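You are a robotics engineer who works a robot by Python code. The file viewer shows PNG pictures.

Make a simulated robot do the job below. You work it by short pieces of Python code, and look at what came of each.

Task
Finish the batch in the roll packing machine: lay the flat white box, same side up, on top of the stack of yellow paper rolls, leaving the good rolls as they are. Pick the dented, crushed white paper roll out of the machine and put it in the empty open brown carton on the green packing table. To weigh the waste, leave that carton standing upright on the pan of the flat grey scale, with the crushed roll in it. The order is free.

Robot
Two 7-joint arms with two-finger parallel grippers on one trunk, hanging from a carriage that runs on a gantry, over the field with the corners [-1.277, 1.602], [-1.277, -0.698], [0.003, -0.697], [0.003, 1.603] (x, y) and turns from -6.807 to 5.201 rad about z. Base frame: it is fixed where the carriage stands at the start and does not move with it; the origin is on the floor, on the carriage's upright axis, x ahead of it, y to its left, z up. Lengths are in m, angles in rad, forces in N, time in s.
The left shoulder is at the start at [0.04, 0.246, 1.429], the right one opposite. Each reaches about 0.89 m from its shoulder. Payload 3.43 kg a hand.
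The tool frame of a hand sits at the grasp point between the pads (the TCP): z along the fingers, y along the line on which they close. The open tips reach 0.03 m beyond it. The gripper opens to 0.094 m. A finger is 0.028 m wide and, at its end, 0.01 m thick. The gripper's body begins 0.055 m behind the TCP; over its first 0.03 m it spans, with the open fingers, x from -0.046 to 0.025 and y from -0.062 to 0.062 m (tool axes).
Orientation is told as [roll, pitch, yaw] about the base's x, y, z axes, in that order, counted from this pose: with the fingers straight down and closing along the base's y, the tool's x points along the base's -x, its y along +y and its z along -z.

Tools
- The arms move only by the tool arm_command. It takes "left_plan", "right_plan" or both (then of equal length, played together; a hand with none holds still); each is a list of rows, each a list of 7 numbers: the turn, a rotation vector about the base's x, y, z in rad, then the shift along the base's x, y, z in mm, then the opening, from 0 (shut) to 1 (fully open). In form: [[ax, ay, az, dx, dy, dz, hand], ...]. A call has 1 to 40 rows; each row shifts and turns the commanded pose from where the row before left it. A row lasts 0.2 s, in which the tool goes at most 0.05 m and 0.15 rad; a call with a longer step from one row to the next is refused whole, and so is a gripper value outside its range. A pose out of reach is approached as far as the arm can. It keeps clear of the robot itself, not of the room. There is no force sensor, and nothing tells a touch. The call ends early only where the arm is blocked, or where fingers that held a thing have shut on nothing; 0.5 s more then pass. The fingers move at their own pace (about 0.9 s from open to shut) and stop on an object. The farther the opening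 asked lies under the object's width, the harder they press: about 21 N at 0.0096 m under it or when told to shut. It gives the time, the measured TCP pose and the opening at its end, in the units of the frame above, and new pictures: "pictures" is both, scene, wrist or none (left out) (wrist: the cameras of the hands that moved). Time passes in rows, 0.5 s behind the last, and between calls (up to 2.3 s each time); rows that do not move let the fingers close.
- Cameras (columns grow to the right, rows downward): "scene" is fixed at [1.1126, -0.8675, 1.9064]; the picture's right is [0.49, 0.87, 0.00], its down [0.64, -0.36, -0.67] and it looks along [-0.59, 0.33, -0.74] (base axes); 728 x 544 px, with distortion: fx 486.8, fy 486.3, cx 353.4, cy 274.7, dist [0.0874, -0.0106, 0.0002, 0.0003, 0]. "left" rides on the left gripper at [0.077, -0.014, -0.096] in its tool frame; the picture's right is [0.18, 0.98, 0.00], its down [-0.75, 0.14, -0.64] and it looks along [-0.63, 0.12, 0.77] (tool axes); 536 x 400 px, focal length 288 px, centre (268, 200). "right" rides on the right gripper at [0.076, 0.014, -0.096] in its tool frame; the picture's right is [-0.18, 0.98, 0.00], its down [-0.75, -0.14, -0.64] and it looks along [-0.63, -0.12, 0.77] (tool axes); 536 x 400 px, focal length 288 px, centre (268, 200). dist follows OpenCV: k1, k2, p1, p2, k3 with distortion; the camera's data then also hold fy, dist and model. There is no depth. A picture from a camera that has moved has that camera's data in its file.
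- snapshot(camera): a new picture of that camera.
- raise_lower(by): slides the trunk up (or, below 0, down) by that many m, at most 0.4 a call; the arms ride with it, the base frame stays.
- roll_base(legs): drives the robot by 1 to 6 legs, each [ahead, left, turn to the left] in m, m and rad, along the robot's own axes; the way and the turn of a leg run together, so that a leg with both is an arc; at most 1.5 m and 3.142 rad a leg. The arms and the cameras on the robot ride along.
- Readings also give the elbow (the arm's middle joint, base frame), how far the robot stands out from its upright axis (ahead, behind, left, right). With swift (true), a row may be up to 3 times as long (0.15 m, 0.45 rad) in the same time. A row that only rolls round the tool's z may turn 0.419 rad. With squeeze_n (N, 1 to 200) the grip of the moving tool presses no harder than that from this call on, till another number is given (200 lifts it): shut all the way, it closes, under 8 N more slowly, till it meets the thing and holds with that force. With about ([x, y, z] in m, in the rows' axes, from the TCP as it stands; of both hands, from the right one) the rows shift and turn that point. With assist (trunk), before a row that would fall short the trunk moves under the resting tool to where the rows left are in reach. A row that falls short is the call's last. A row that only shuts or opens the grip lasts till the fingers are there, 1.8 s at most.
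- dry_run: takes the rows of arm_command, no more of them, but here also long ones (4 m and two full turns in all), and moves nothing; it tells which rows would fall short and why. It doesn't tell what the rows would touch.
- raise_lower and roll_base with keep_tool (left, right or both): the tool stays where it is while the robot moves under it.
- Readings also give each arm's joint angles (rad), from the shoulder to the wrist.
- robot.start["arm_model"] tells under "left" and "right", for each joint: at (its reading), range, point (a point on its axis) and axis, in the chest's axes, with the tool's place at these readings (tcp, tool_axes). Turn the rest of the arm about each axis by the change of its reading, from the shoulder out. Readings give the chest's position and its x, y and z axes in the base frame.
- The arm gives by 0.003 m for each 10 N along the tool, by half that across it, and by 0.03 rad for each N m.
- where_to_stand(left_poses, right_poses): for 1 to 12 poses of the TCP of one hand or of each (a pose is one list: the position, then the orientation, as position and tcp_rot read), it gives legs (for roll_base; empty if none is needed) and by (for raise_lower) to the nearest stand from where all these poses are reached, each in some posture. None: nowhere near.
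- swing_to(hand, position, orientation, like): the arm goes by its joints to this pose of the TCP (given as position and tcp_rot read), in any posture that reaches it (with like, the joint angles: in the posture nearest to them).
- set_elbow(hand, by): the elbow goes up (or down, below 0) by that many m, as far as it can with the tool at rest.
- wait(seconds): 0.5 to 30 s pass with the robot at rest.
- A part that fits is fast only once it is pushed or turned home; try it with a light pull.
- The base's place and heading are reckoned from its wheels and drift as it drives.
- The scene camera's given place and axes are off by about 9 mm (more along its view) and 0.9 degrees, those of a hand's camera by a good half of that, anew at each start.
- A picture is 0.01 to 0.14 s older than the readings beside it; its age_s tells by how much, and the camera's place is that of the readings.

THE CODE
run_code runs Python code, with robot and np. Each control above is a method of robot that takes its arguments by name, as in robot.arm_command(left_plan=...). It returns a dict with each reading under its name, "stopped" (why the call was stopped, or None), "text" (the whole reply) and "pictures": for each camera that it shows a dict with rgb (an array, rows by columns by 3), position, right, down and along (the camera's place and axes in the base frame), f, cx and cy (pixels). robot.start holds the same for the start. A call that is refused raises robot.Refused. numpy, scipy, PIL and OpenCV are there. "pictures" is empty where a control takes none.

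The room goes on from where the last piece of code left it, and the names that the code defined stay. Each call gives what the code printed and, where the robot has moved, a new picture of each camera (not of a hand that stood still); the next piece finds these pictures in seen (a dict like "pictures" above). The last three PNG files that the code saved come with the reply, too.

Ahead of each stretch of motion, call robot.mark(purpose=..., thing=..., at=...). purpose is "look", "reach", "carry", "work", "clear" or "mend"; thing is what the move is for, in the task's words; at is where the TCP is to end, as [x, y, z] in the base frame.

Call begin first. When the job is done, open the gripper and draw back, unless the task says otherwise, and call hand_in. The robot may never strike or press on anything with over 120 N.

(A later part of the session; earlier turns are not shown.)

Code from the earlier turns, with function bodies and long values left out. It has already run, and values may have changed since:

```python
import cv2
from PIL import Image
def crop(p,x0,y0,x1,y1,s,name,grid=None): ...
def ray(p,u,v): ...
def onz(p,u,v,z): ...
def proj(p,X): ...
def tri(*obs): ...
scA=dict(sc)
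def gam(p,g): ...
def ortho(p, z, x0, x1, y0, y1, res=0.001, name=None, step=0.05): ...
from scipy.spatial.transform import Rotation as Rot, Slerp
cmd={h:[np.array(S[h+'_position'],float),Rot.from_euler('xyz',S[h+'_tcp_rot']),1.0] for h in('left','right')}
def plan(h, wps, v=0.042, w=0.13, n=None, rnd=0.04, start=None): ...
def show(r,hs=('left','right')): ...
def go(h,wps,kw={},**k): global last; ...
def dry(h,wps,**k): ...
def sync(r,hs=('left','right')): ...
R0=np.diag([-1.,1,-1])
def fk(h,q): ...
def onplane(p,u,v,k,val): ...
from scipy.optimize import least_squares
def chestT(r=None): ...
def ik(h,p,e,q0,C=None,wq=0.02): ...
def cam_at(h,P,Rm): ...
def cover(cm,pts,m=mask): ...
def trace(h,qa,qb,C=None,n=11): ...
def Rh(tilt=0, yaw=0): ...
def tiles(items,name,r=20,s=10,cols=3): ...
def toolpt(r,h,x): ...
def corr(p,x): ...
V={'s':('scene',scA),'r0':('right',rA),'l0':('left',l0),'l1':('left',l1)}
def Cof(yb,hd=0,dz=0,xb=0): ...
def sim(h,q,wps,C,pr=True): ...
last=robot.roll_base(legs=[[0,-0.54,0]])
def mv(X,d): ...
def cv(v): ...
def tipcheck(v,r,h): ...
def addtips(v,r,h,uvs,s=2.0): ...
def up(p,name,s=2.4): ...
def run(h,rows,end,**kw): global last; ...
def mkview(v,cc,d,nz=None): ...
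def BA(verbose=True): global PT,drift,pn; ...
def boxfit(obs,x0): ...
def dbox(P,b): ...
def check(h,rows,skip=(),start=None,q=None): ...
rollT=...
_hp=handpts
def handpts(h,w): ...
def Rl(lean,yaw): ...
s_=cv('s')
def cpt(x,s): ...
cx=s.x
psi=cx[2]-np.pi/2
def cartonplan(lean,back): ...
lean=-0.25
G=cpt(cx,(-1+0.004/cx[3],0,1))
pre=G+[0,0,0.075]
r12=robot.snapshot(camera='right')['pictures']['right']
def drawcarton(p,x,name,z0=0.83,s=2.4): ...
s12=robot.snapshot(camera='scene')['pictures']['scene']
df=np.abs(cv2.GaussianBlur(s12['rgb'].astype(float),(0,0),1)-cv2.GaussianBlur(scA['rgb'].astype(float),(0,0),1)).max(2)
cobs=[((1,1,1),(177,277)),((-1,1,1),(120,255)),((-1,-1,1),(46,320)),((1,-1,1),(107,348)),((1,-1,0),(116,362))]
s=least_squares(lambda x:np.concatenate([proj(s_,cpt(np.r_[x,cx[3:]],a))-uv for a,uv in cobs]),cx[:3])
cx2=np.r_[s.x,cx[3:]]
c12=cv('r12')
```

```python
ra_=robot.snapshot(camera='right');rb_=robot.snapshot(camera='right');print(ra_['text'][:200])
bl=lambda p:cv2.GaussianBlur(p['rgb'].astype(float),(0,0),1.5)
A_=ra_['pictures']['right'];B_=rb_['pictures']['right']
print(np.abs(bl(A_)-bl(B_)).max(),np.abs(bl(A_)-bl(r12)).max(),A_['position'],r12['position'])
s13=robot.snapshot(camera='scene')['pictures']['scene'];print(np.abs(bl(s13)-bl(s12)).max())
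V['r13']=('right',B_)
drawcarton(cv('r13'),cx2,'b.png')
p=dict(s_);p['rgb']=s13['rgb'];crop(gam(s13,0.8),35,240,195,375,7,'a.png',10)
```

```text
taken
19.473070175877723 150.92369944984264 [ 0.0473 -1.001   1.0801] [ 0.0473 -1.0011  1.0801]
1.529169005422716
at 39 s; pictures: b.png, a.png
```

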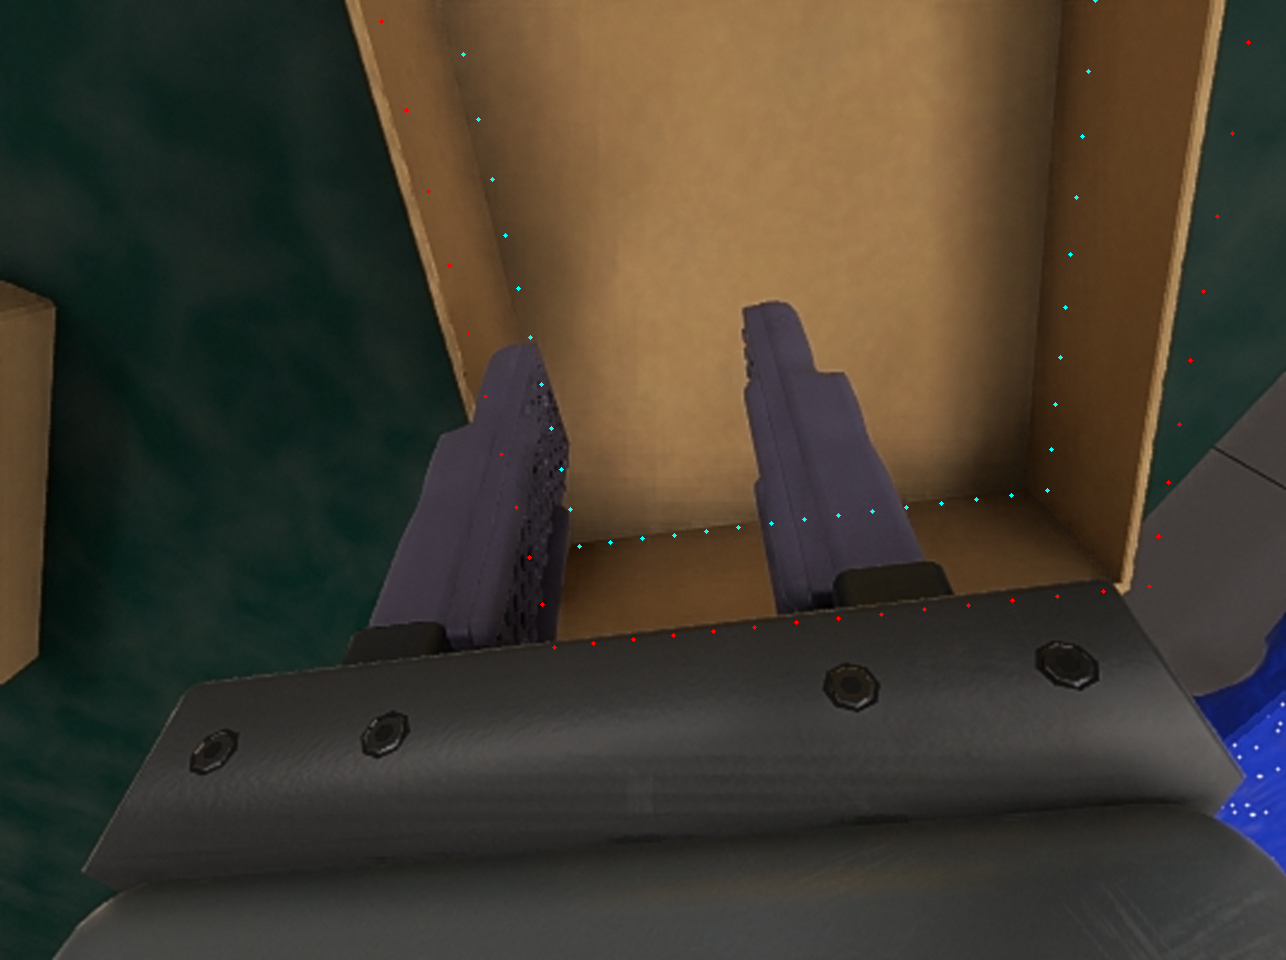

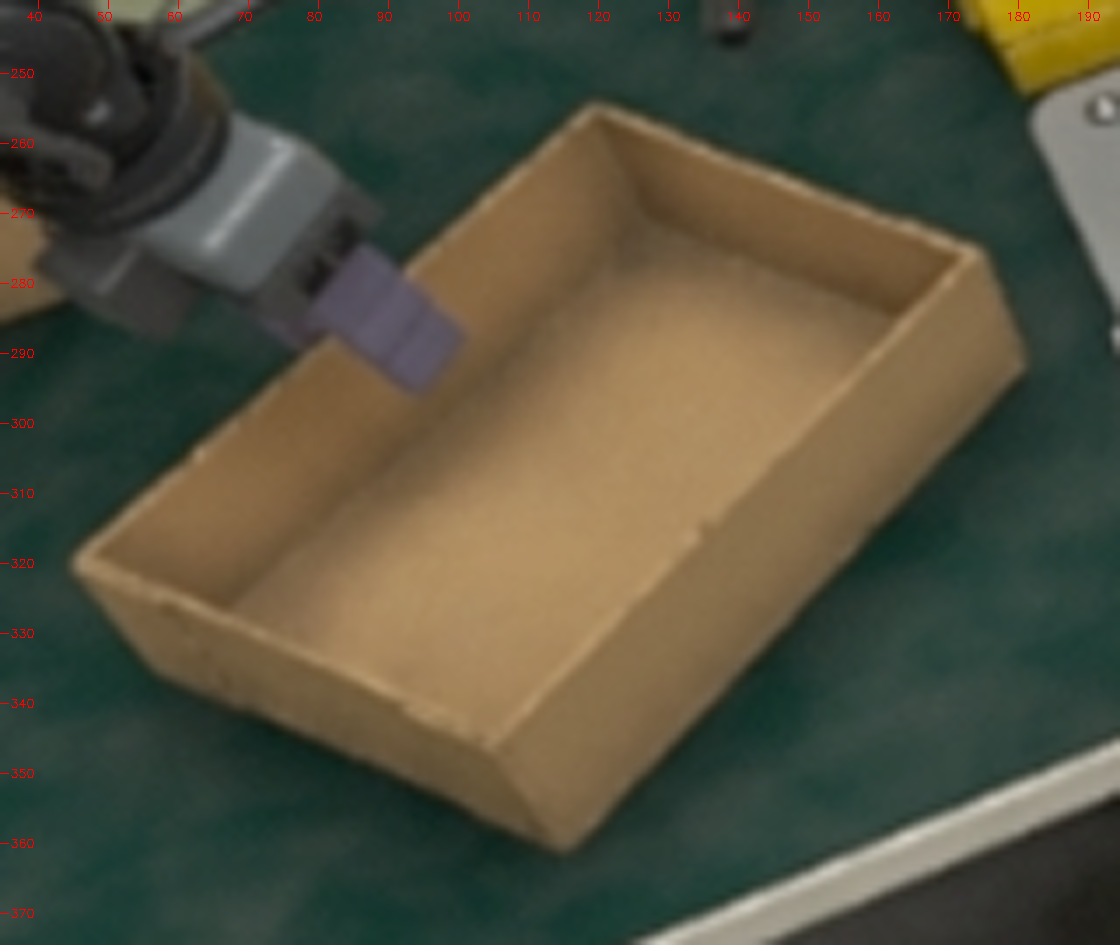

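```python
c13=cv('r13')
cobs=[((1,1,1),(175.3,275.3)),((-1,1,1),(119.5,254)),((-1,-1,1),(44.5,320)),((1,-1,1),(105,347.3)),((1,-1,0),(115,361.7)),((1,1,0),(181.3,292)),((-1,-1,0),(57,335.5))]
s=least_squares(lambda x:np.concatenate([proj(s_,cpt(np.r_[x,cx[3:]],a))-uv for a,uv in cobs]),cx[:3]);cx2=np.r_[s.x,cx[3:]];print(cx2,s.fun.round(1))
Rc=Rot.from_euler('z',cx2[2]).as_matrix()
print([(Rc.T@(onz(c13,*uv,0.896)-np.r_[cx2[:2],0]))[:2] for uv in [(144,0),(194.5,173),(510,0),(470,246)]])
d_=np.abs(bl(B_)-bl(robot.snapshot(camera='right')['pictures']['right']));print(d_.max())
cx=cx2;psi=cx[2]-np.pi/2
G=cpt(cx,(-1+0.004/cx[3],0,1));G[2]-=0.003;print(G,psi)
rb,e2=plan('right',[(G+[0,0,0.05],Rl(lean,psi),None),(G,None,None)],v=0.025,rnd=0.02)
T=np.array([0.10-cx[3]/2+0.002,-0.719,G[2]+0.02])
rc,e3=plan('right',[(G+[0,0.005,0.037],None,0),(T+[0,0,0.017],Rl(lean,-np.pi/2),0),(T,None,0)],start=e2,v=0.035,rnd=0.02)
rd,e4=plan('right',[(T+[0,0,0.048],None,0.3),(T+[0.03,-0.22,0.05],Rl(lean,-1.0),0.3)],start=e3,rnd=0.02)
print(robot.dry_run(right_plan=rb+rc+rd)['text'])
drawcarton(c13,cx2,'b.png')
```

```text
[ 0.0791 -1.0013  0.6146  0.1898  0.2542  0.066 ] [-0.2  0.4  0.5  0.4  0.   0.3 -0.  -0.2 -0.1 -0.   0.1 -0.9 -0.3 -0. ]
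[array([-0.0975,  0.0594]), array([-0.0973, -0.0416]), array([0.0927, 0.0271]), array([ 0.0934, -0.128 ])]
1.7658634903991697
[ 0.0031 -1.0549  0.893 ] -0.9561890446047986
every row is in reach
at 39 s; pictures: scene, b.png
```

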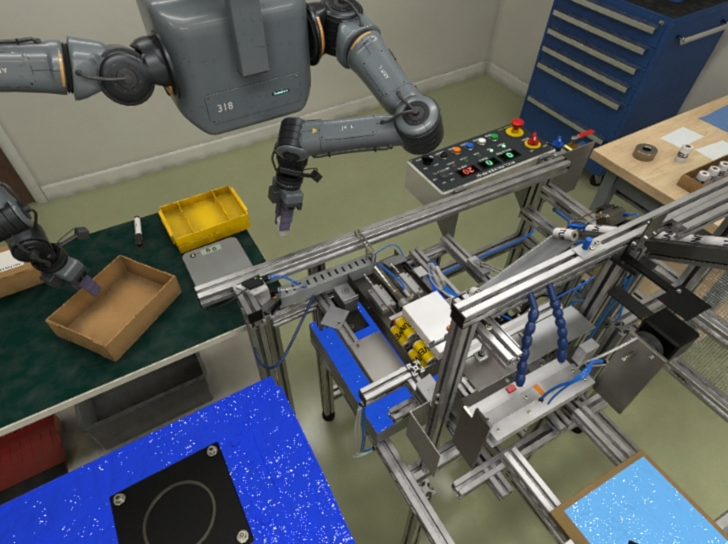

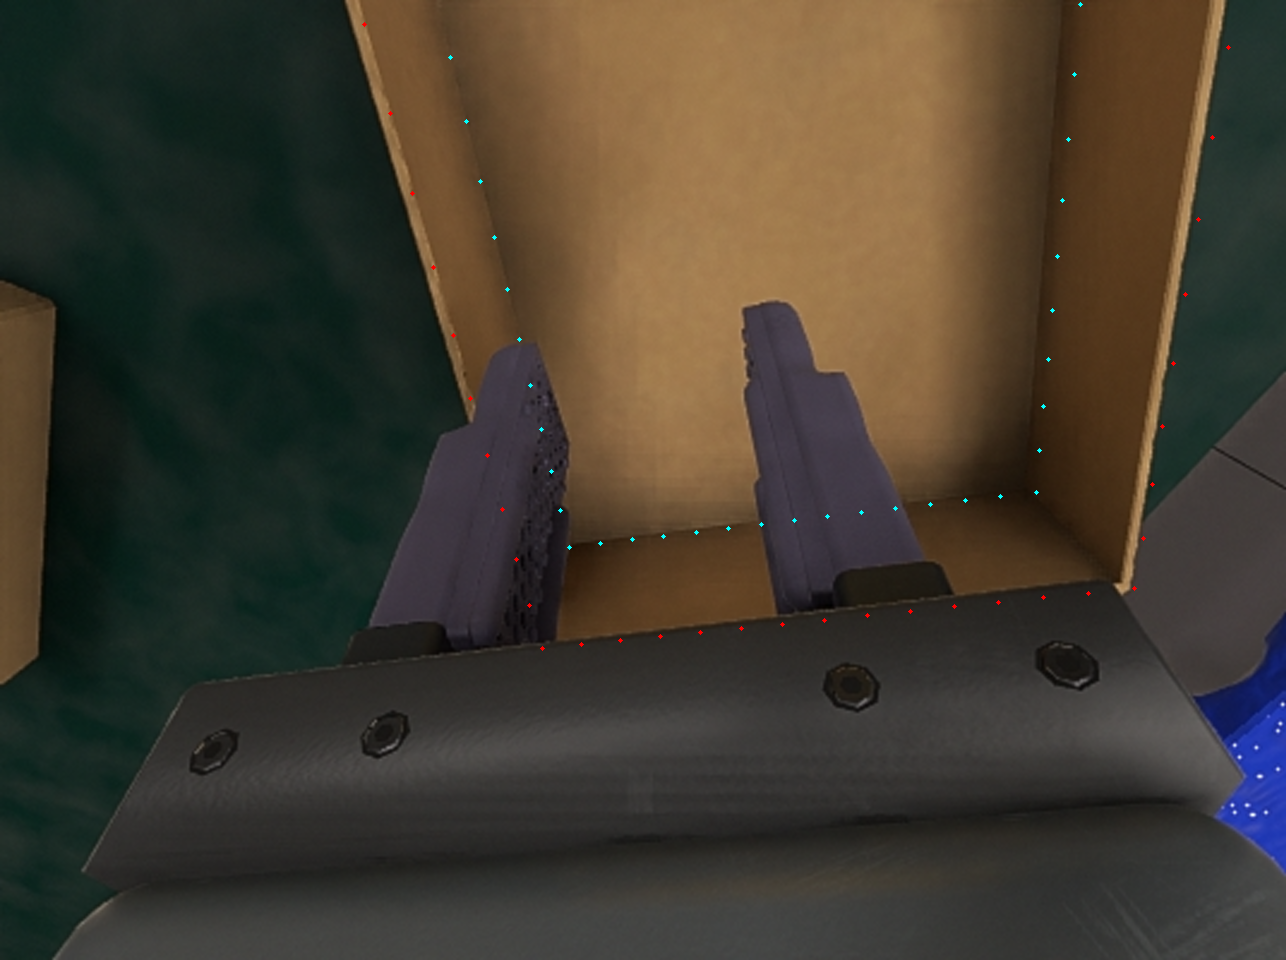

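```python
G=np.r_[cx[:2],0.893]+Rc@[-0.095,-0.004,0]
robot.mark(purpose='reach',thing='open brown carton',at=[float(a) for a in G])
rows,end=plan('right',[(G+[0,0,0.052],Rl(lean,psi),None),(G,None,None)],v=0.025,rnd=0.018)
rows.append([0,0,0,0,0,0,0.0]);end[2]=0.0
r=run('right',rows,end);R14=last
r14=robot.snapshot(camera='right')['pictures']['right'];V['r14']=('right',r14);drawcarton(cv('r14'),cx,'b.png',s=2)
```

```text
stopped: None clock 41.4 base [-0.0018, -0.5392, 0.011] chest [-0.0012, -0.5433, 1.4298]
right [-0.0044, -1.0675, 0.9003] [-0.027, 0.239, -0.967] w 0.0 elbow [0.0339, -1.1268, 1.4468] q [0.213, 1.71, -1.773, 1.871, -0.171, 0.019, 2.527]
at 41 s; pictures: scene, right, b.png
```

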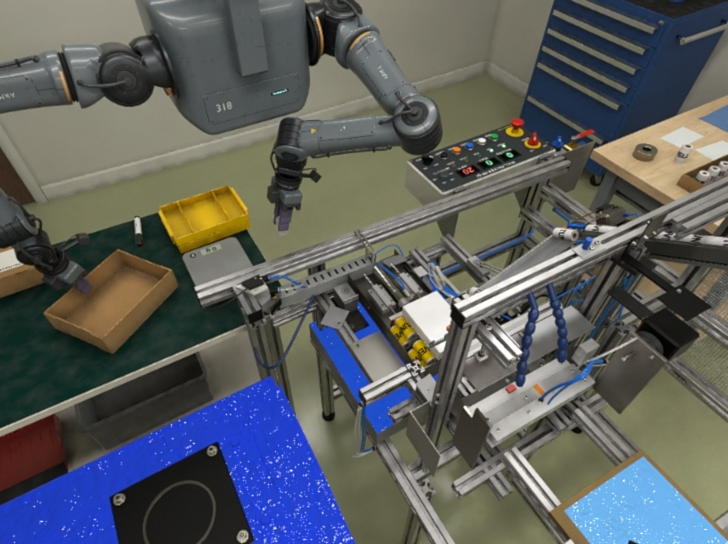

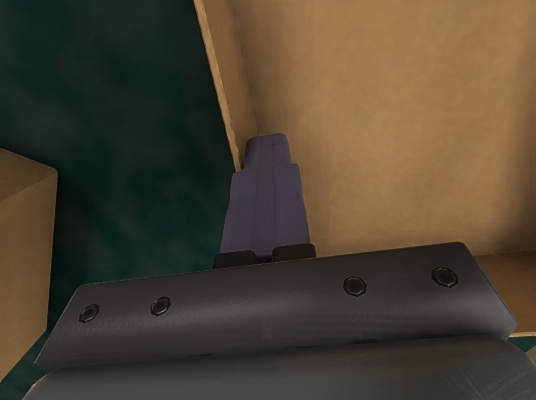

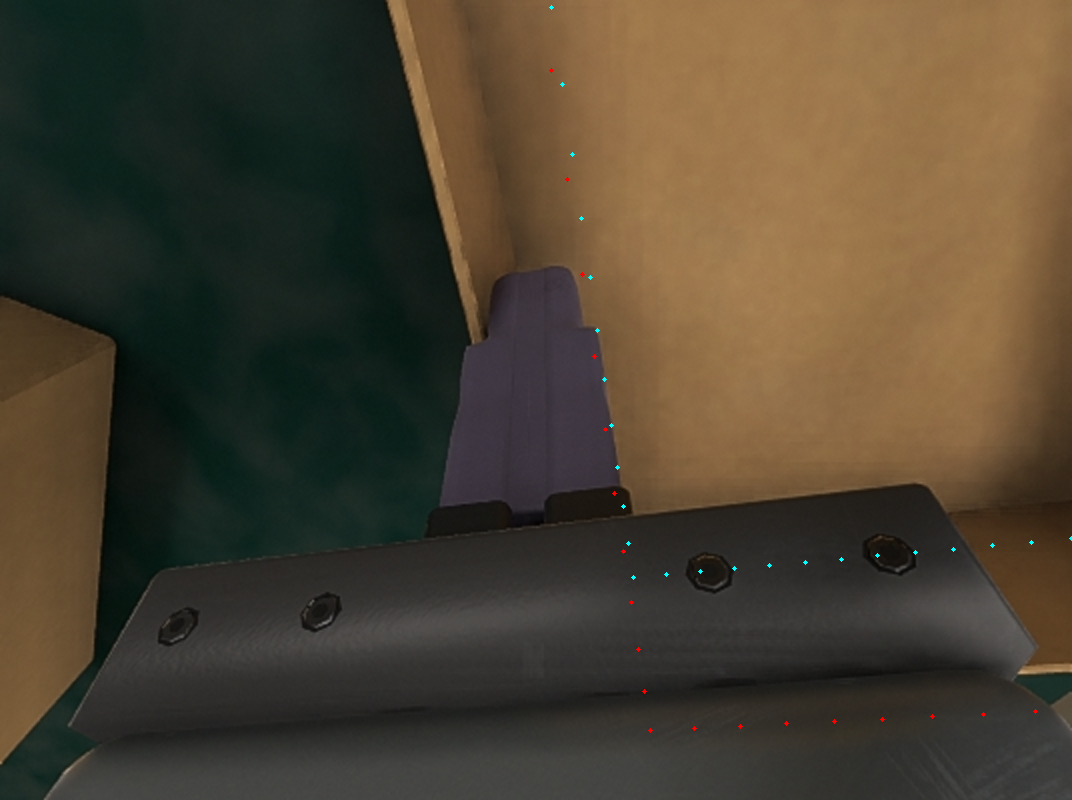

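```python
s14=robot.snapshot(camera='scene')['pictures']['scene'];r14=robot.snapshot(camera='right')['pictures']['right'];V['r14']=('right',r14)
crop(gam(s14,0.8),35,235,195,370,7,'a.png',10)
c14=cv('r14')
print([(Rc.T@(onz(c14,*uv,0.896)-np.r_[cx[:2],0]))[:2] for uv in [(193,0),(235,171),(530,336)]])
Image.fromarray(cv2.resize(r14['rgb'],None,fx=2,fy=2)).save('b.png')
```

```text
[array([-0.1206,  0.0697]), array([-0.1208,  0.0072]), array([ 0.0171, -0.1112])]
at 41 s; pictures: a.png, b.png
```

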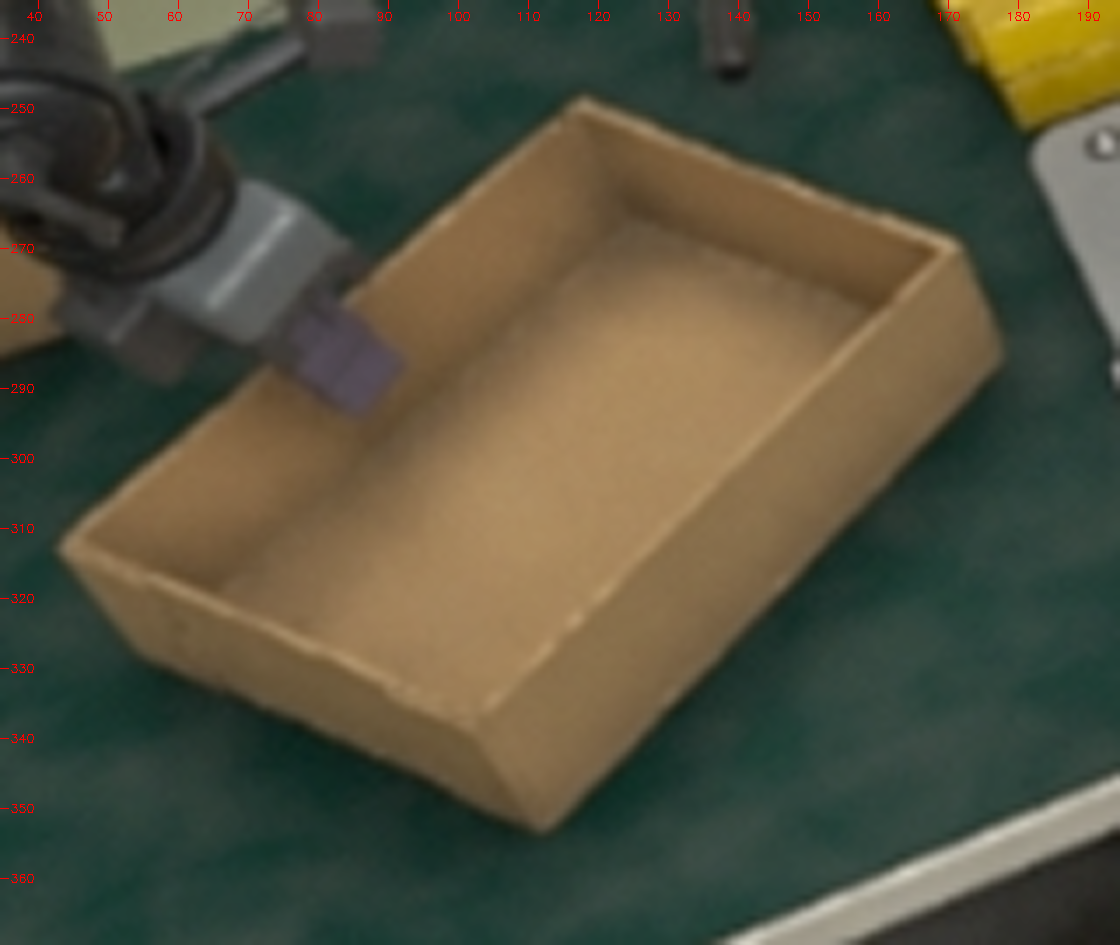

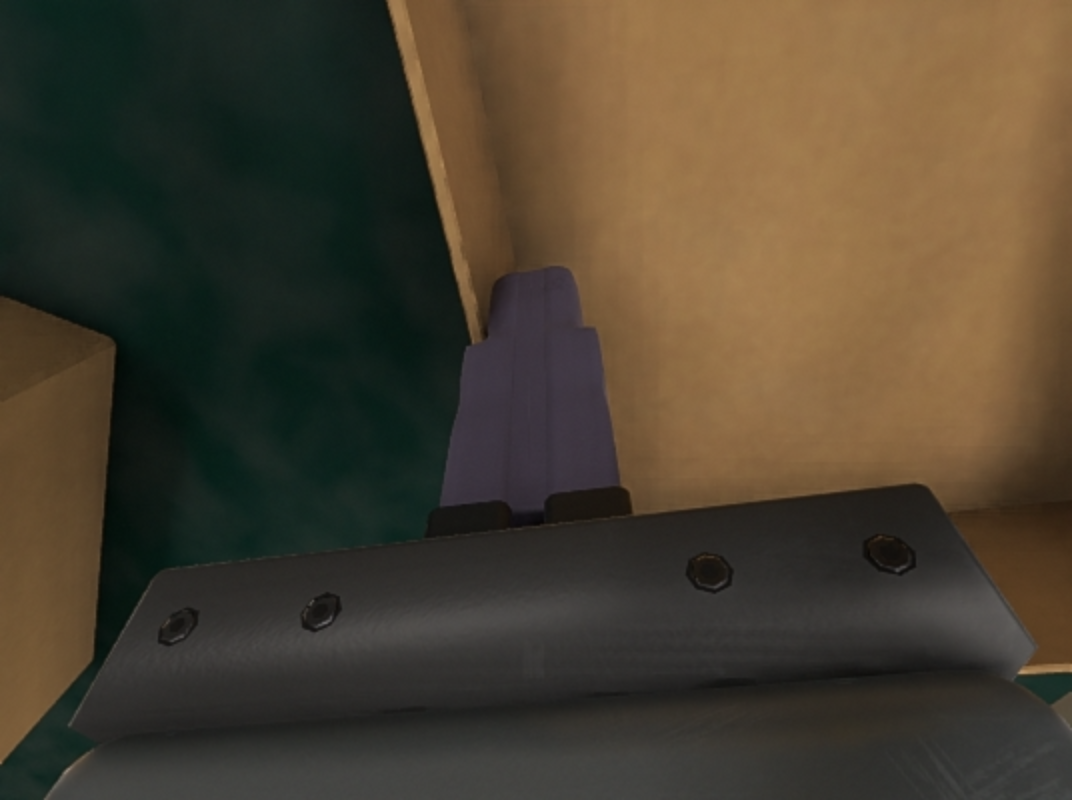

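```python
def fitc(uvs,x0=None):
    keys=[(1,1,1),(-1,1,1),(-1,-1,1),(1,-1,1),(1,-1,0),(1,1,0)]
    s=least_squares(lambda x:np.concatenate([proj(s_,cpt(np.r_[x,cx[3:]],a))-uv for a,uv in zip(keys,uvs) if uv]),cx[:3]);print(s.x,s.fun.round(1));return np.r_[s.x,cx[3:]]
cx=fitc([(171.8,269),(117.7,248.3),(42.7,312.5),(102.3,339),(112,353.7),(178,285.5)])
Rc=Rot.from_euler('z',cx[2]).as_matrix();psi=cx[2]-np.pi/2
G=np.r_[cx[:2],0.893]+Rc@[-0.095,-0.004,0];print(G)
robot.mark(purpose='mend',thing='open brown carton',at=[float(a) for a in G])
p0=cmd['right'][0]
r=go('right',[(p0+[0,0,0.046],None,0.0),(G+[0,0,0.054],Rl(lean,psi),0.7)],v=0.02,rnd=0.008);R15=last
A_=robot.snapshot(camera='right')['pictures']['right'];B_=robot.snapshot(camera='right')['pictures']['right'];V['r15']=('right',B_);drawcarton(cv('r15'),cx,'b.png',s=2)
```

```text
[ 0.0513 -1.0022  0.6119] [ 0.1  0.4 -0.1  0.1 -0.1  0.1 -0.2 -0.1  0.  -0.   0.3 -0.6]
[-0.0242 -1.06    0.893 ]
stopped: None clock 43.2 base [-0.0017, -0.5391, 0.011] chest [0.0013, -0.5413, 1.4294]
right [-0.0252, -1.0616, 0.9469] [-0.004, 0.244, -0.958] w 0.0657 elbow [0.0276, -1.1238, 1.4941] q [0.182, 1.852, -1.808, 1.988, -0.108, 0.051, 2.471]
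at 43 s; pictures: scene, right, b.png
```

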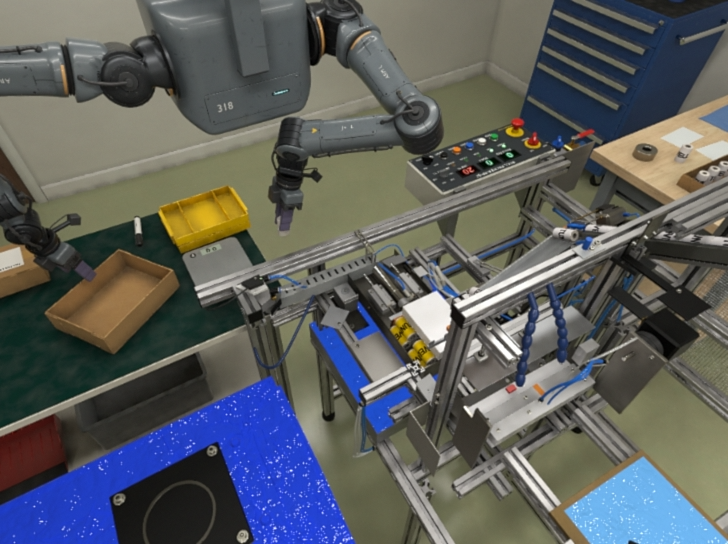

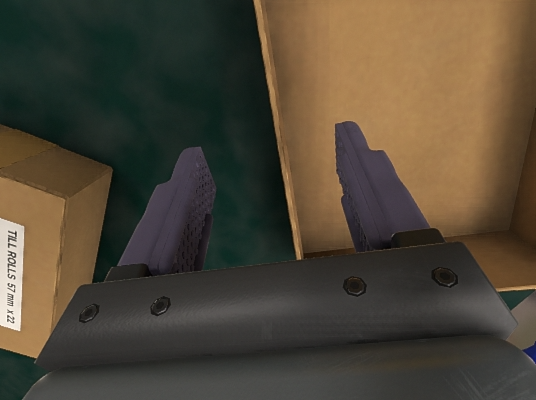

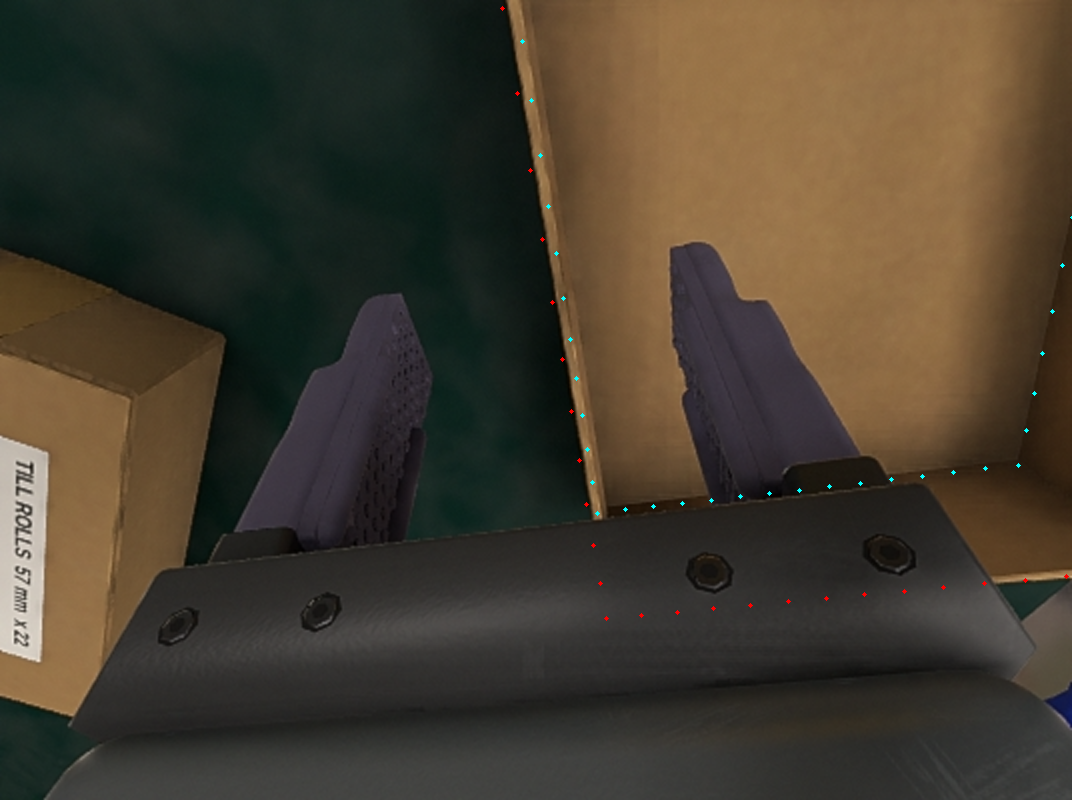

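```python
c15=cv('r15');w=[(Rc.T@(onz(c15,*uv,0.896)-np.r_[cx[:2],0]))[:2] for uv in [(257,0),(299,257)]];print(w)
G=np.r_[cx[:2],0.893]+Rc@[np.mean(w,0)[0],-0.004,0]
robot.mark(purpose='reach',thing='open brown carton',at=[float(a) for a in G])
rows,end=plan('right',[(G,None,0.62)],v=0.02)
rows.append([0,0,0,0,0,0,0.0]);end[2]=0.0
r=run('right',rows,end);R16=last
r16=robot.snapshot(camera='right')['pictures']['right'];V['r16']=('right',r16);drawcarton(cv('r16'),cx,'b.png',s=2)
```

```text
[array([-0.0918,  0.0735]), array([-0.0914, -0.0778])]
stopped: None clock 45.3 base [-0.0017, -0.5391, 0.011] chest [0.0013, -0.5413, 1.4294]
right [-0.0208, -1.0593, 0.8927] [-0.002, 0.248, -0.956] w 0.0072 elbow [0.0379, -1.1288, 1.4408] q [0.18, 1.684, -1.82, 1.852, -0.08, 0.031, 2.506]
at 45 s; pictures: scene, right, b.png
```

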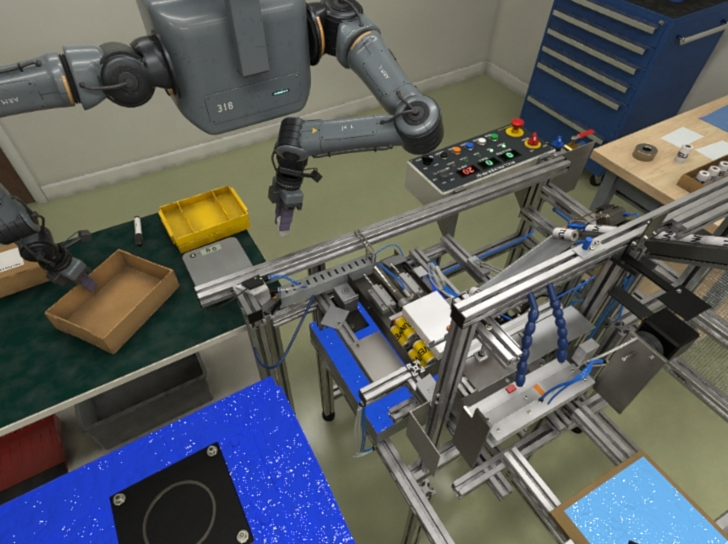

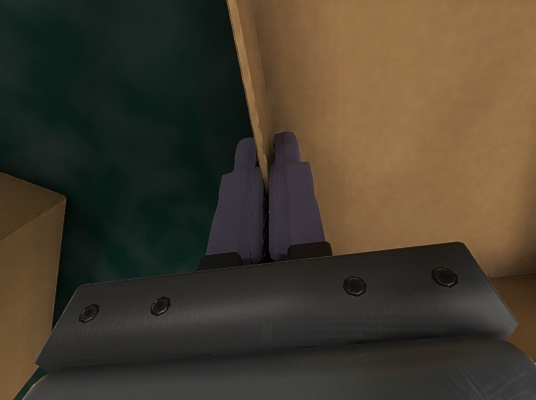

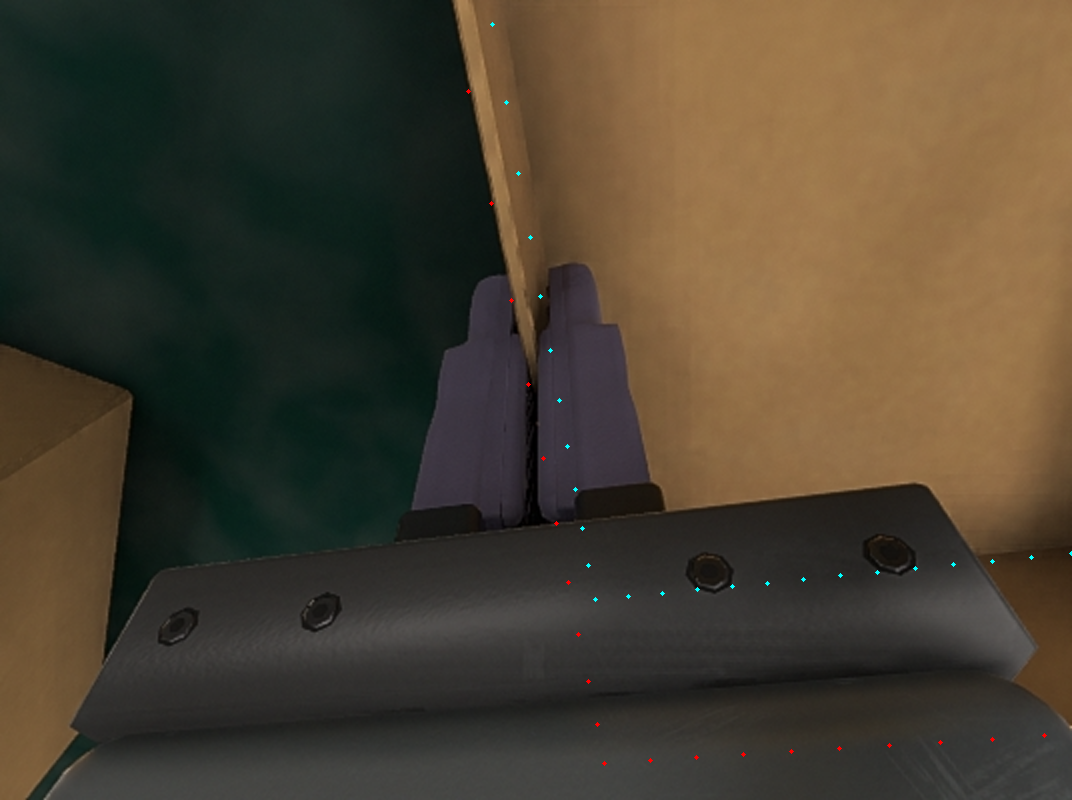

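```python
M16=Rot.from_euler('xyz',R16['right_tcp_rot']).as_matrix()@R0
cs=[(1,1),(1,-1),(-1,-1),(-1,1),(1,1)]
cP=np.array([cpt(cx,(*ab,z))+Rc@[0.0015,0,0] for z in(0,1) for a,b in zip(cs,cs[1:]) for ab in np.linspace(a,b,8,endpoint=False)])
cT=(cP-R16['right_position'])@M16
def handpts(h,w): return np.vstack([_hp(h,max(w,0.021)),rollT.T]) if h=='left' else np.vstack([_hp(h,w),cT])
T=np.array([0.10-0.093,-0.719-0.004,G[2]+0.02])
WC=[(G+[0.002,0.004,0.038],None,0),((0.007,-0.97,G[2]+0.039),Rl(lean,-1.5),0)]
ra,e1=plan('right',WC,v=0.03,w=0.11,rnd=0.025)
rb,e2=plan('right',[(T+[0,0,0.018],Rl(lean,-np.pi/2),0),(T,None,0)],start=e1,v=0.035,rnd=0.02)
rd,e4=plan('right',[(T+[0,0,0.048],None,0.3),(T+[0.03,-0.22,0.05],Rl(lean,-1.0),0.3)],start=e2,rnd=0.02)
q=check('right',ra+rb);t=robot.dry_run(right_plan=ra+rb+rd)['text'];print(t)
if 'every row' in t:
    robot.mark(purpose='carry',thing='open brown carton',at=[float(a) for a in T])
    r=run('right',ra,e1);R17=last
```

```text
1 [-0.021 -1.057  0.906] err 0.000 [ 0.18  1.73 -1.82  1.89 -0.09  0.03  2.5 ] [(0.085, 'hand', 'parcel'), (0.087, 'hand', 'tray')]
2 [-0.019 -1.051  0.927] err 0.000 [ 0.18  1.79 -1.8   1.96 -0.11  0.02  2.5 ] [(0.084, 'hand', 'tray'), (0.1, 'hand', 'parcel')]
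3 [-0.014 -1.038  0.931] err 0.000 [ 0.19  1.8  -1.81  2.   -0.08  0.    2.59] [(0.085, 'hand', 'tray'), (0.106, 'hand', 'parcel')]
4 [-0.01  -1.023  0.931] err 0.000 [ 0.2   1.79 -1.83  2.04 -0.06 -0.02  2.68] [(0.079, 'hand', 'tray'), (0.106, 'hand', 'beam')]
5 [-0.005 -1.008  0.932] err 0.000 [ 0.21  1.79 -1.84  2.07 -0.03 -0.05  2.78] [(0.07, 'hand', 'tray'), (0.087, 'hand', 'beam')]
6 [-0.    -0.993  0.932] err 0.000 [ 0.21  1.78 -1.85  2.1  -0.   -0.08  2.87] [(0.057, 'hand', 'tray'), (0.069, 'hand', 'beam')]
7 [ 0.005 -0.978  0.932] err 0.000 [ 0.22  1.77 -1.87  2.13  0.03 -0.12  2.96] [(0.049, 'hand', 'beam'), (0.052, 'hand', 'tray')]
8 [ 0.007 -0.97   0.932] err 0.001 [ 0.48  1.78 -2.09  2.14 -0.01 -0.14  2.97] [(0.039, 'hand', 'beam'), (0.054, 'hand', 'tray')]
9 [ 0.007 -0.953  0.932] err 0.000 [ 0.54  1.77 -2.15  2.18 -0.01 -0.19  2.97] [(0.038, 'hand', 'beam'), (0.049, 'hand', 'tray')]
10 [ 0.007 -0.92   0.932] err 0.001 [ 0.67  1.74 -2.3   2.24  0.01 -0.29  2.97] [(0.035, 'hand', 'beam'), (0.049, 'hand', 'tray')]
11 [ 0.007 -0.887  0.932] err 0.002 [ 0.88  1.69 -2.54  2.29  0.05 -0.39  2.97] [(0.033, 'hand', 'beam'), (0.05, 'hand', 'tray')]
12 [ 0.007 -0.854  0.932] err 0.029 [ 0.67  1.56 -2.42  2.33  0.2  -0.5   2.97] [(0.031, 'hand', 'beam'), (0.051, 'hand', 'tray')]
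13 [ 0.007 -0.821  0.931] err 0.014 [ 0.13  1.48 -1.88  2.36  0.22 -0.61  2.97] [(0.03, 'hand', 'beam'), (0.048, 'hand', 'tray')]
14 [ 0.007 -0.788  0.931] err 0.000 [ 0.12  1.39 -1.88  2.38  0.25 -0.72  2.97] [(0.029, 'hand', 'beam'), (0.046, 'hand', 'tray')]
15 [ 0.007 -0.755  0.931] err 0.000 [ 0.11  1.29 -1.88  2.39  0.31 -0.82  2.95] [(0.029, 'hand', 'beam'), (0.046, 'hand', 'tray')]
16 [ 0.007 -0.725  0.928] err 0.000 [ 0.09  1.18 -1.88  2.37  0.36 -0.91  2.92] [(0.029, 'hand', 'beam'), (0.045, 'hand', 'tray')]
17 [ 0.007 -0.723  0.913] err 0.000 [ 0.09  1.15 -1.87  2.33  0.33 -0.9   2.96] [(0.032, 'hand', 'beam'), (0.04, 'hand', 'tray')]
every row is in reach
stopped: None clock 47.2 base [-0.0017, -0.5391, 0.011] chest [0.0013, -0.5412, 1.4294]
right [0.0076, -0.9735, 0.9308] [-0.004, 0.252, -1.497] w 0.0069 elbow [0.0278, -1.1264, 1.4619] q [0.209, 1.761, -1.862, 2.135, 0.042, -0.129, 3.002]
at 47 s; pictures: scene, right
```

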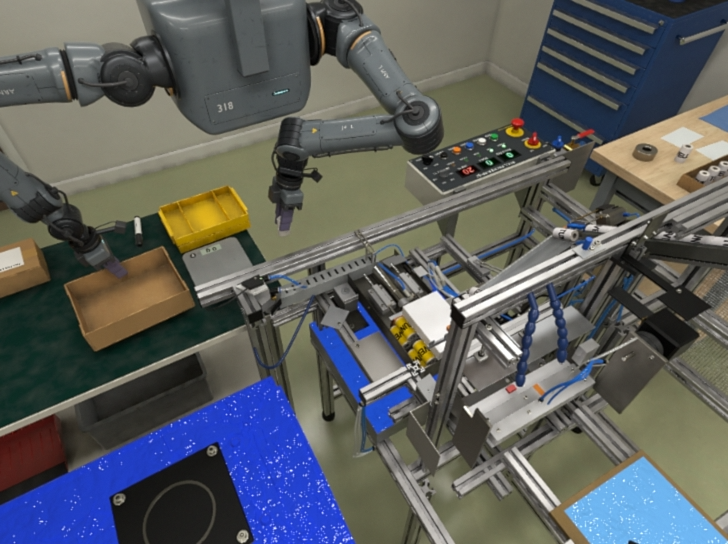

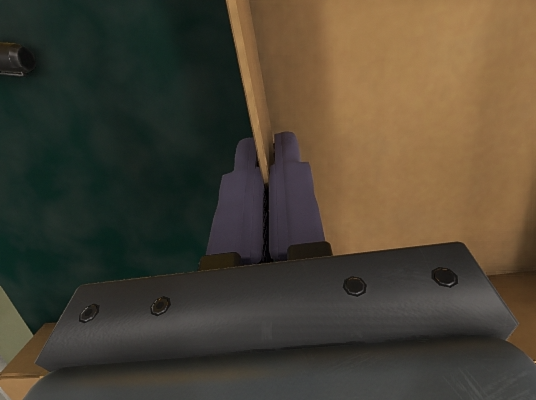

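```python
s17=seen['scene'];V['r17']=('right',seen['right'])
keys=[(1,1,1),(-1,1,1),(-1,-1,1),(1,-1,1),(1,-1,0),(1,1,0)]
kT=(np.array([cpt(cx,k)+Rc@[0.0015,0,0] for k in keys])-R16['right_position'])@M16
def held(r,sag=0,tw=0,P=kT):
    M=Rot.from_euler('xyz',r['right_tcp_rot']).as_matrix()@R0;p=np.array(r['right_position']);piv=p+[0,0,-0.012]
    yw=r['right_tcp_rot'][2]+np.pi/2;ax=np.array([-np.sin(yw),np.cos(yw),0]);ay=np.array([np.cos(yw),np.sin(yw),0])
    return Rot.from_rotvec(ax*sag+ay*tw).apply(P@M.T+p-piv)+piv
for sg in(0,0.05,0.1): print(sg,[proj(s_,X).round(1).tolist() for X in held(R17,sg)],proj(cv('r17'),held(R17,sg)[4]))
tiles([(gam(s17,0.8),*proj(s_,X)) for X in held(R17)],'a.png',r=12,s=14)
crop(gam(seen['right'],0.8),200,0,536,300,3,'b.png',20)
l17=robot.snapshot(camera='left')['pictures']['left'];Image.fromarray(cv2.resize(l17['rgb'][:290],None,fx=2,fy=2)).save('c.png')
```

```text
0 [[188.3, 289.6], [162.6, 246.1], [62.9, 284.8], [82.4, 335.9], [93.7, 351.2], [194.6, 305.4]] [556.5675 271.4891]
0.05 [[189.3, 292.1], [162.7, 246.3], [63.0, 285.0], [84.1, 338.3], [94.9, 352.5], [195.0, 306.9]] [542.1235 263.8299]
0.1 [[190.2, 294.4], [162.8, 246.4], [63.1, 285.2], [85.8, 340.6], [96.0, 353.6], [195.4, 308.2]] [528.2903 256.9374]
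at 47 s; pictures: a.png, b.png, c.png
```

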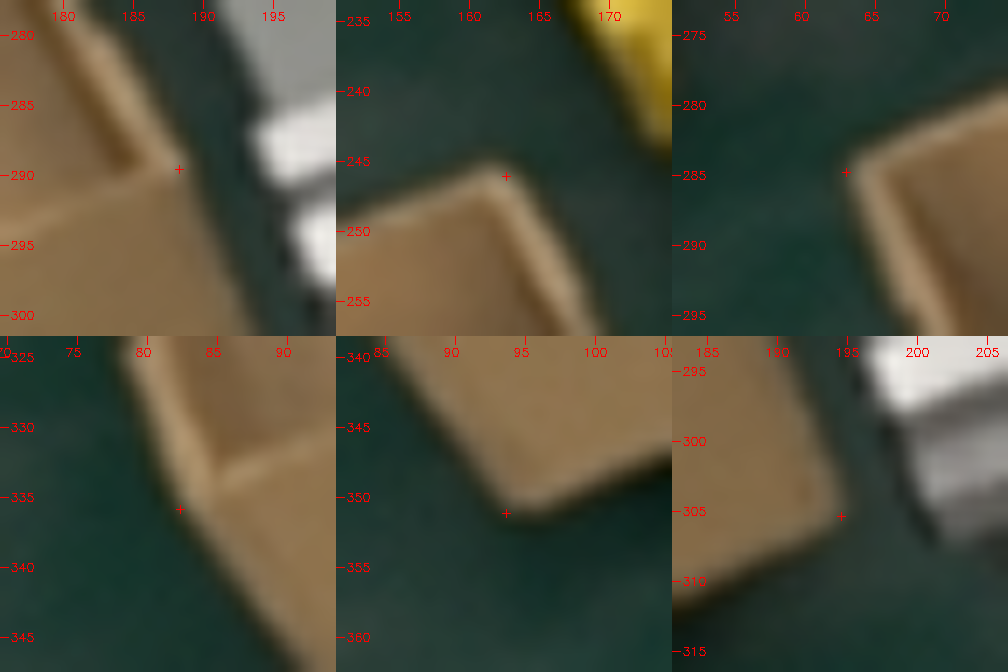

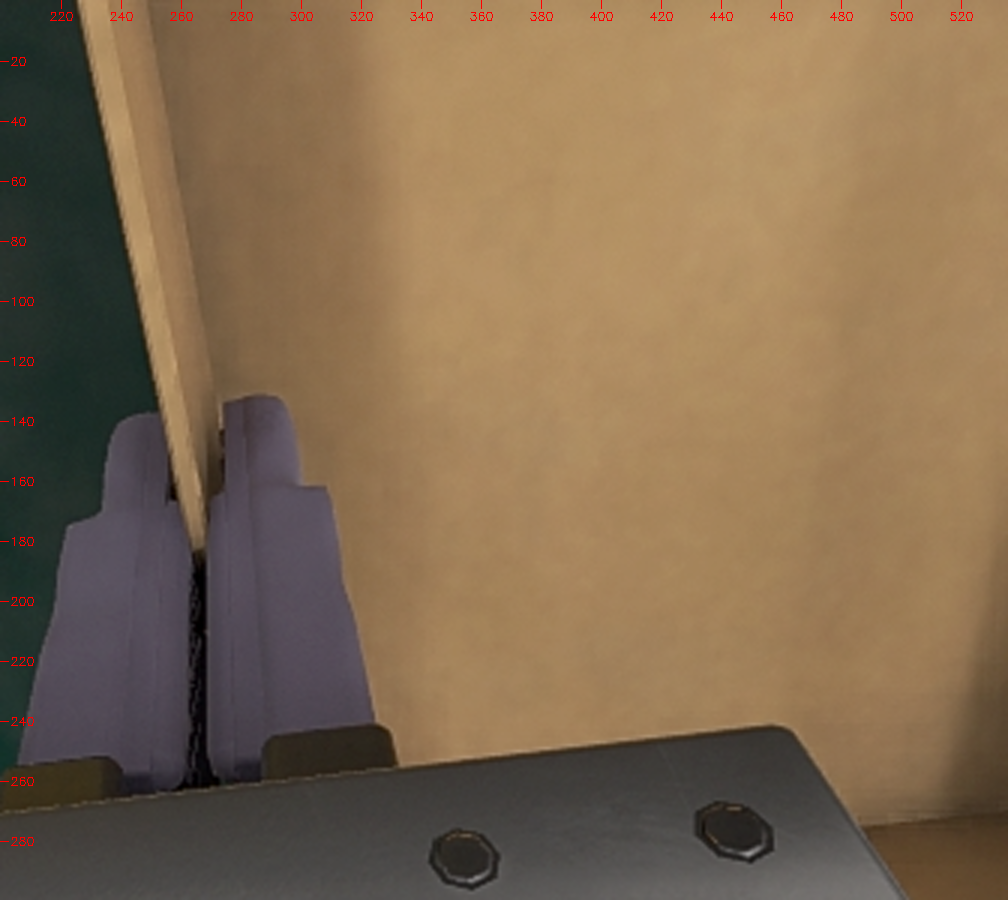

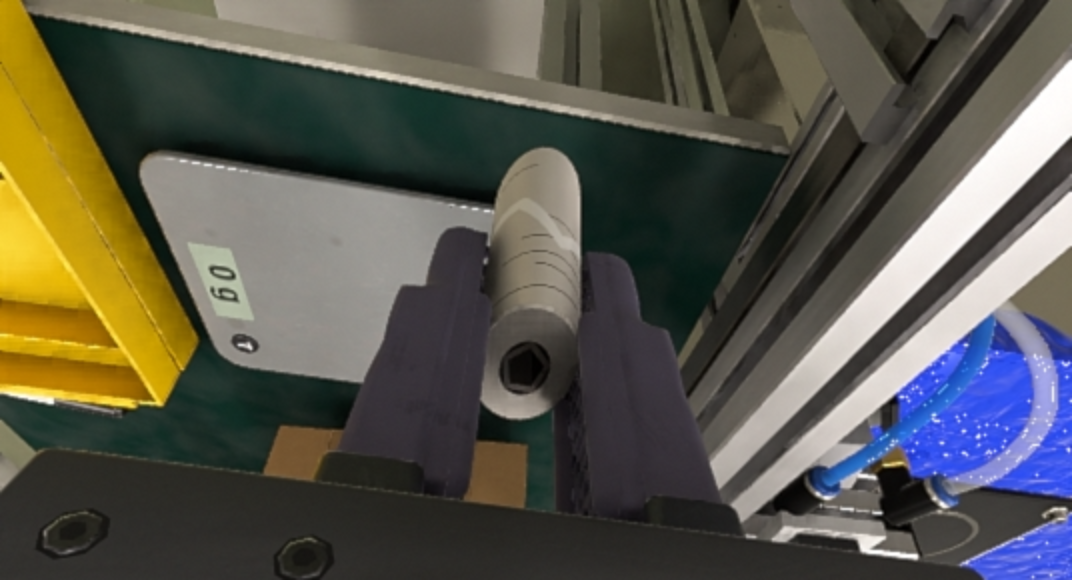

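```python
yE=-1.55
rb,e2=plan('right',[((0.008,-0.87,G[2]+0.039),Rl(lean,-1.42),0),(T+[0,0,0.018],Rl(lean,yE),0)],v=0.032,rnd=0.03)
rc,e2=plan('right',[(T,None,0)],start=e2,n=3)
rd,e4=plan('right',[(T+[0,0,0.048],None,0.3),(T+[0.03,-0.22,0.05],Rl(lean,-1.0),0.3)],start=e2,rnd=0.02)
q=check('right',rb+rc);t=robot.dry_run(right_plan=rb+rc+rd)['text'];print(t)
if 'every row' in t:
    r=run('right',rb+rc,e2);R18=last
    l18=robot.snapshot(camera='left')['pictures']['left'];Image.fromarray(cv2.resize(l18['rgb'][:290],None,fx=2.4,fy=2.4)).save('c.png')
```

```text
1 [ 0.007 -0.955  0.932] err 0.001 [ 0.39  1.76 -2.03  2.18  0.02 -0.19  2.97] [(0.041, 'hand', 'beam'), (0.047, 'hand', 'tray')]
2 [ 0.007 -0.924  0.932] err 0.000 [ 0.39  1.71 -2.04  2.23  0.03 -0.28  2.96] [(0.039, 'hand', 'beam'), (0.042, 'hand', 'tray')]
3 [ 0.008 -0.893  0.932] err 0.000 [ 0.38  1.66 -2.05  2.28  0.05 -0.38  2.94] [(0.036, 'hand', 'beam'), (0.039, 'hand', 'tray')]
4 [ 0.008 -0.862  0.932] err 0.000 [ 0.37  1.59 -2.06  2.32  0.08 -0.48  2.94] [(0.032, 'hand', 'beam'), (0.038, 'hand', 'tray')]
5 [ 0.008 -0.831  0.932] err 0.000 [ 0.35  1.51 -2.07  2.35  0.14 -0.58  2.95] [(0.029, 'hand', 'beam'), (0.041, 'hand', 'tray')]
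6 [ 0.008 -0.8    0.932] err 0.000 [ 0.33  1.42 -2.07  2.37  0.21 -0.68  2.96] [(0.028, 'hand', 'beam'), (0.045, 'hand', 'tray')]
7 [ 0.007 -0.769  0.931] err 0.000 [ 0.3   1.32 -2.07  2.38  0.28 -0.78  2.96] [(0.026, 'hand', 'beam'), (0.047, 'hand', 'tray')]
8 [ 0.007 -0.738  0.931] err 0.000 [ 0.27  1.21 -2.06  2.39  0.35 -0.88  2.95] [(0.027, 'hand', 'beam'), (0.047, 'hand', 'tray')]
9 [ 0.007 -0.723  0.931] err 0.000 [ 0.25  1.16 -2.06  2.38  0.4  -0.93  2.94] [(0.028, 'hand', 'beam'), (0.046, 'hand', 'tray')]
10 [ 0.007 -0.723  0.927] err 0.000 [ 0.26  1.15 -2.06  2.37  0.39 -0.92  2.96] [(0.028, 'hand', 'beam'), (0.044, 'hand', 'tray')]
11 [ 0.007 -0.723  0.918] err 0.000 [ 0.21  1.15 -2.    2.34  0.35 -0.91  2.97] [(0.03, 'hand', 'beam'), (0.041, 'hand', 'tray')]
12 [ 0.007 -0.723  0.913] err 0.000 [ 0.17  1.15 -1.94  2.33  0.33 -0.9   2.97] [(0.031, 'hand', 'beam'), (0.041, 'hand', 'tray')]
every row is in reach
stopped: None clock 49.9 base [-0.0017, -0.5391, 0.011] chest [0.0013, -0.5413, 1.4295]
right [0.0053, -0.7246, 0.9127] [0.005, 0.251, -1.549] w 0.0068 elbow [0.0544, -1.0837, 1.2639] q [0.136, 1.15, -1.915, 2.327, 0.339, -0.897, 2.951]
at 50 s; pictures: scene, right, c.png
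```

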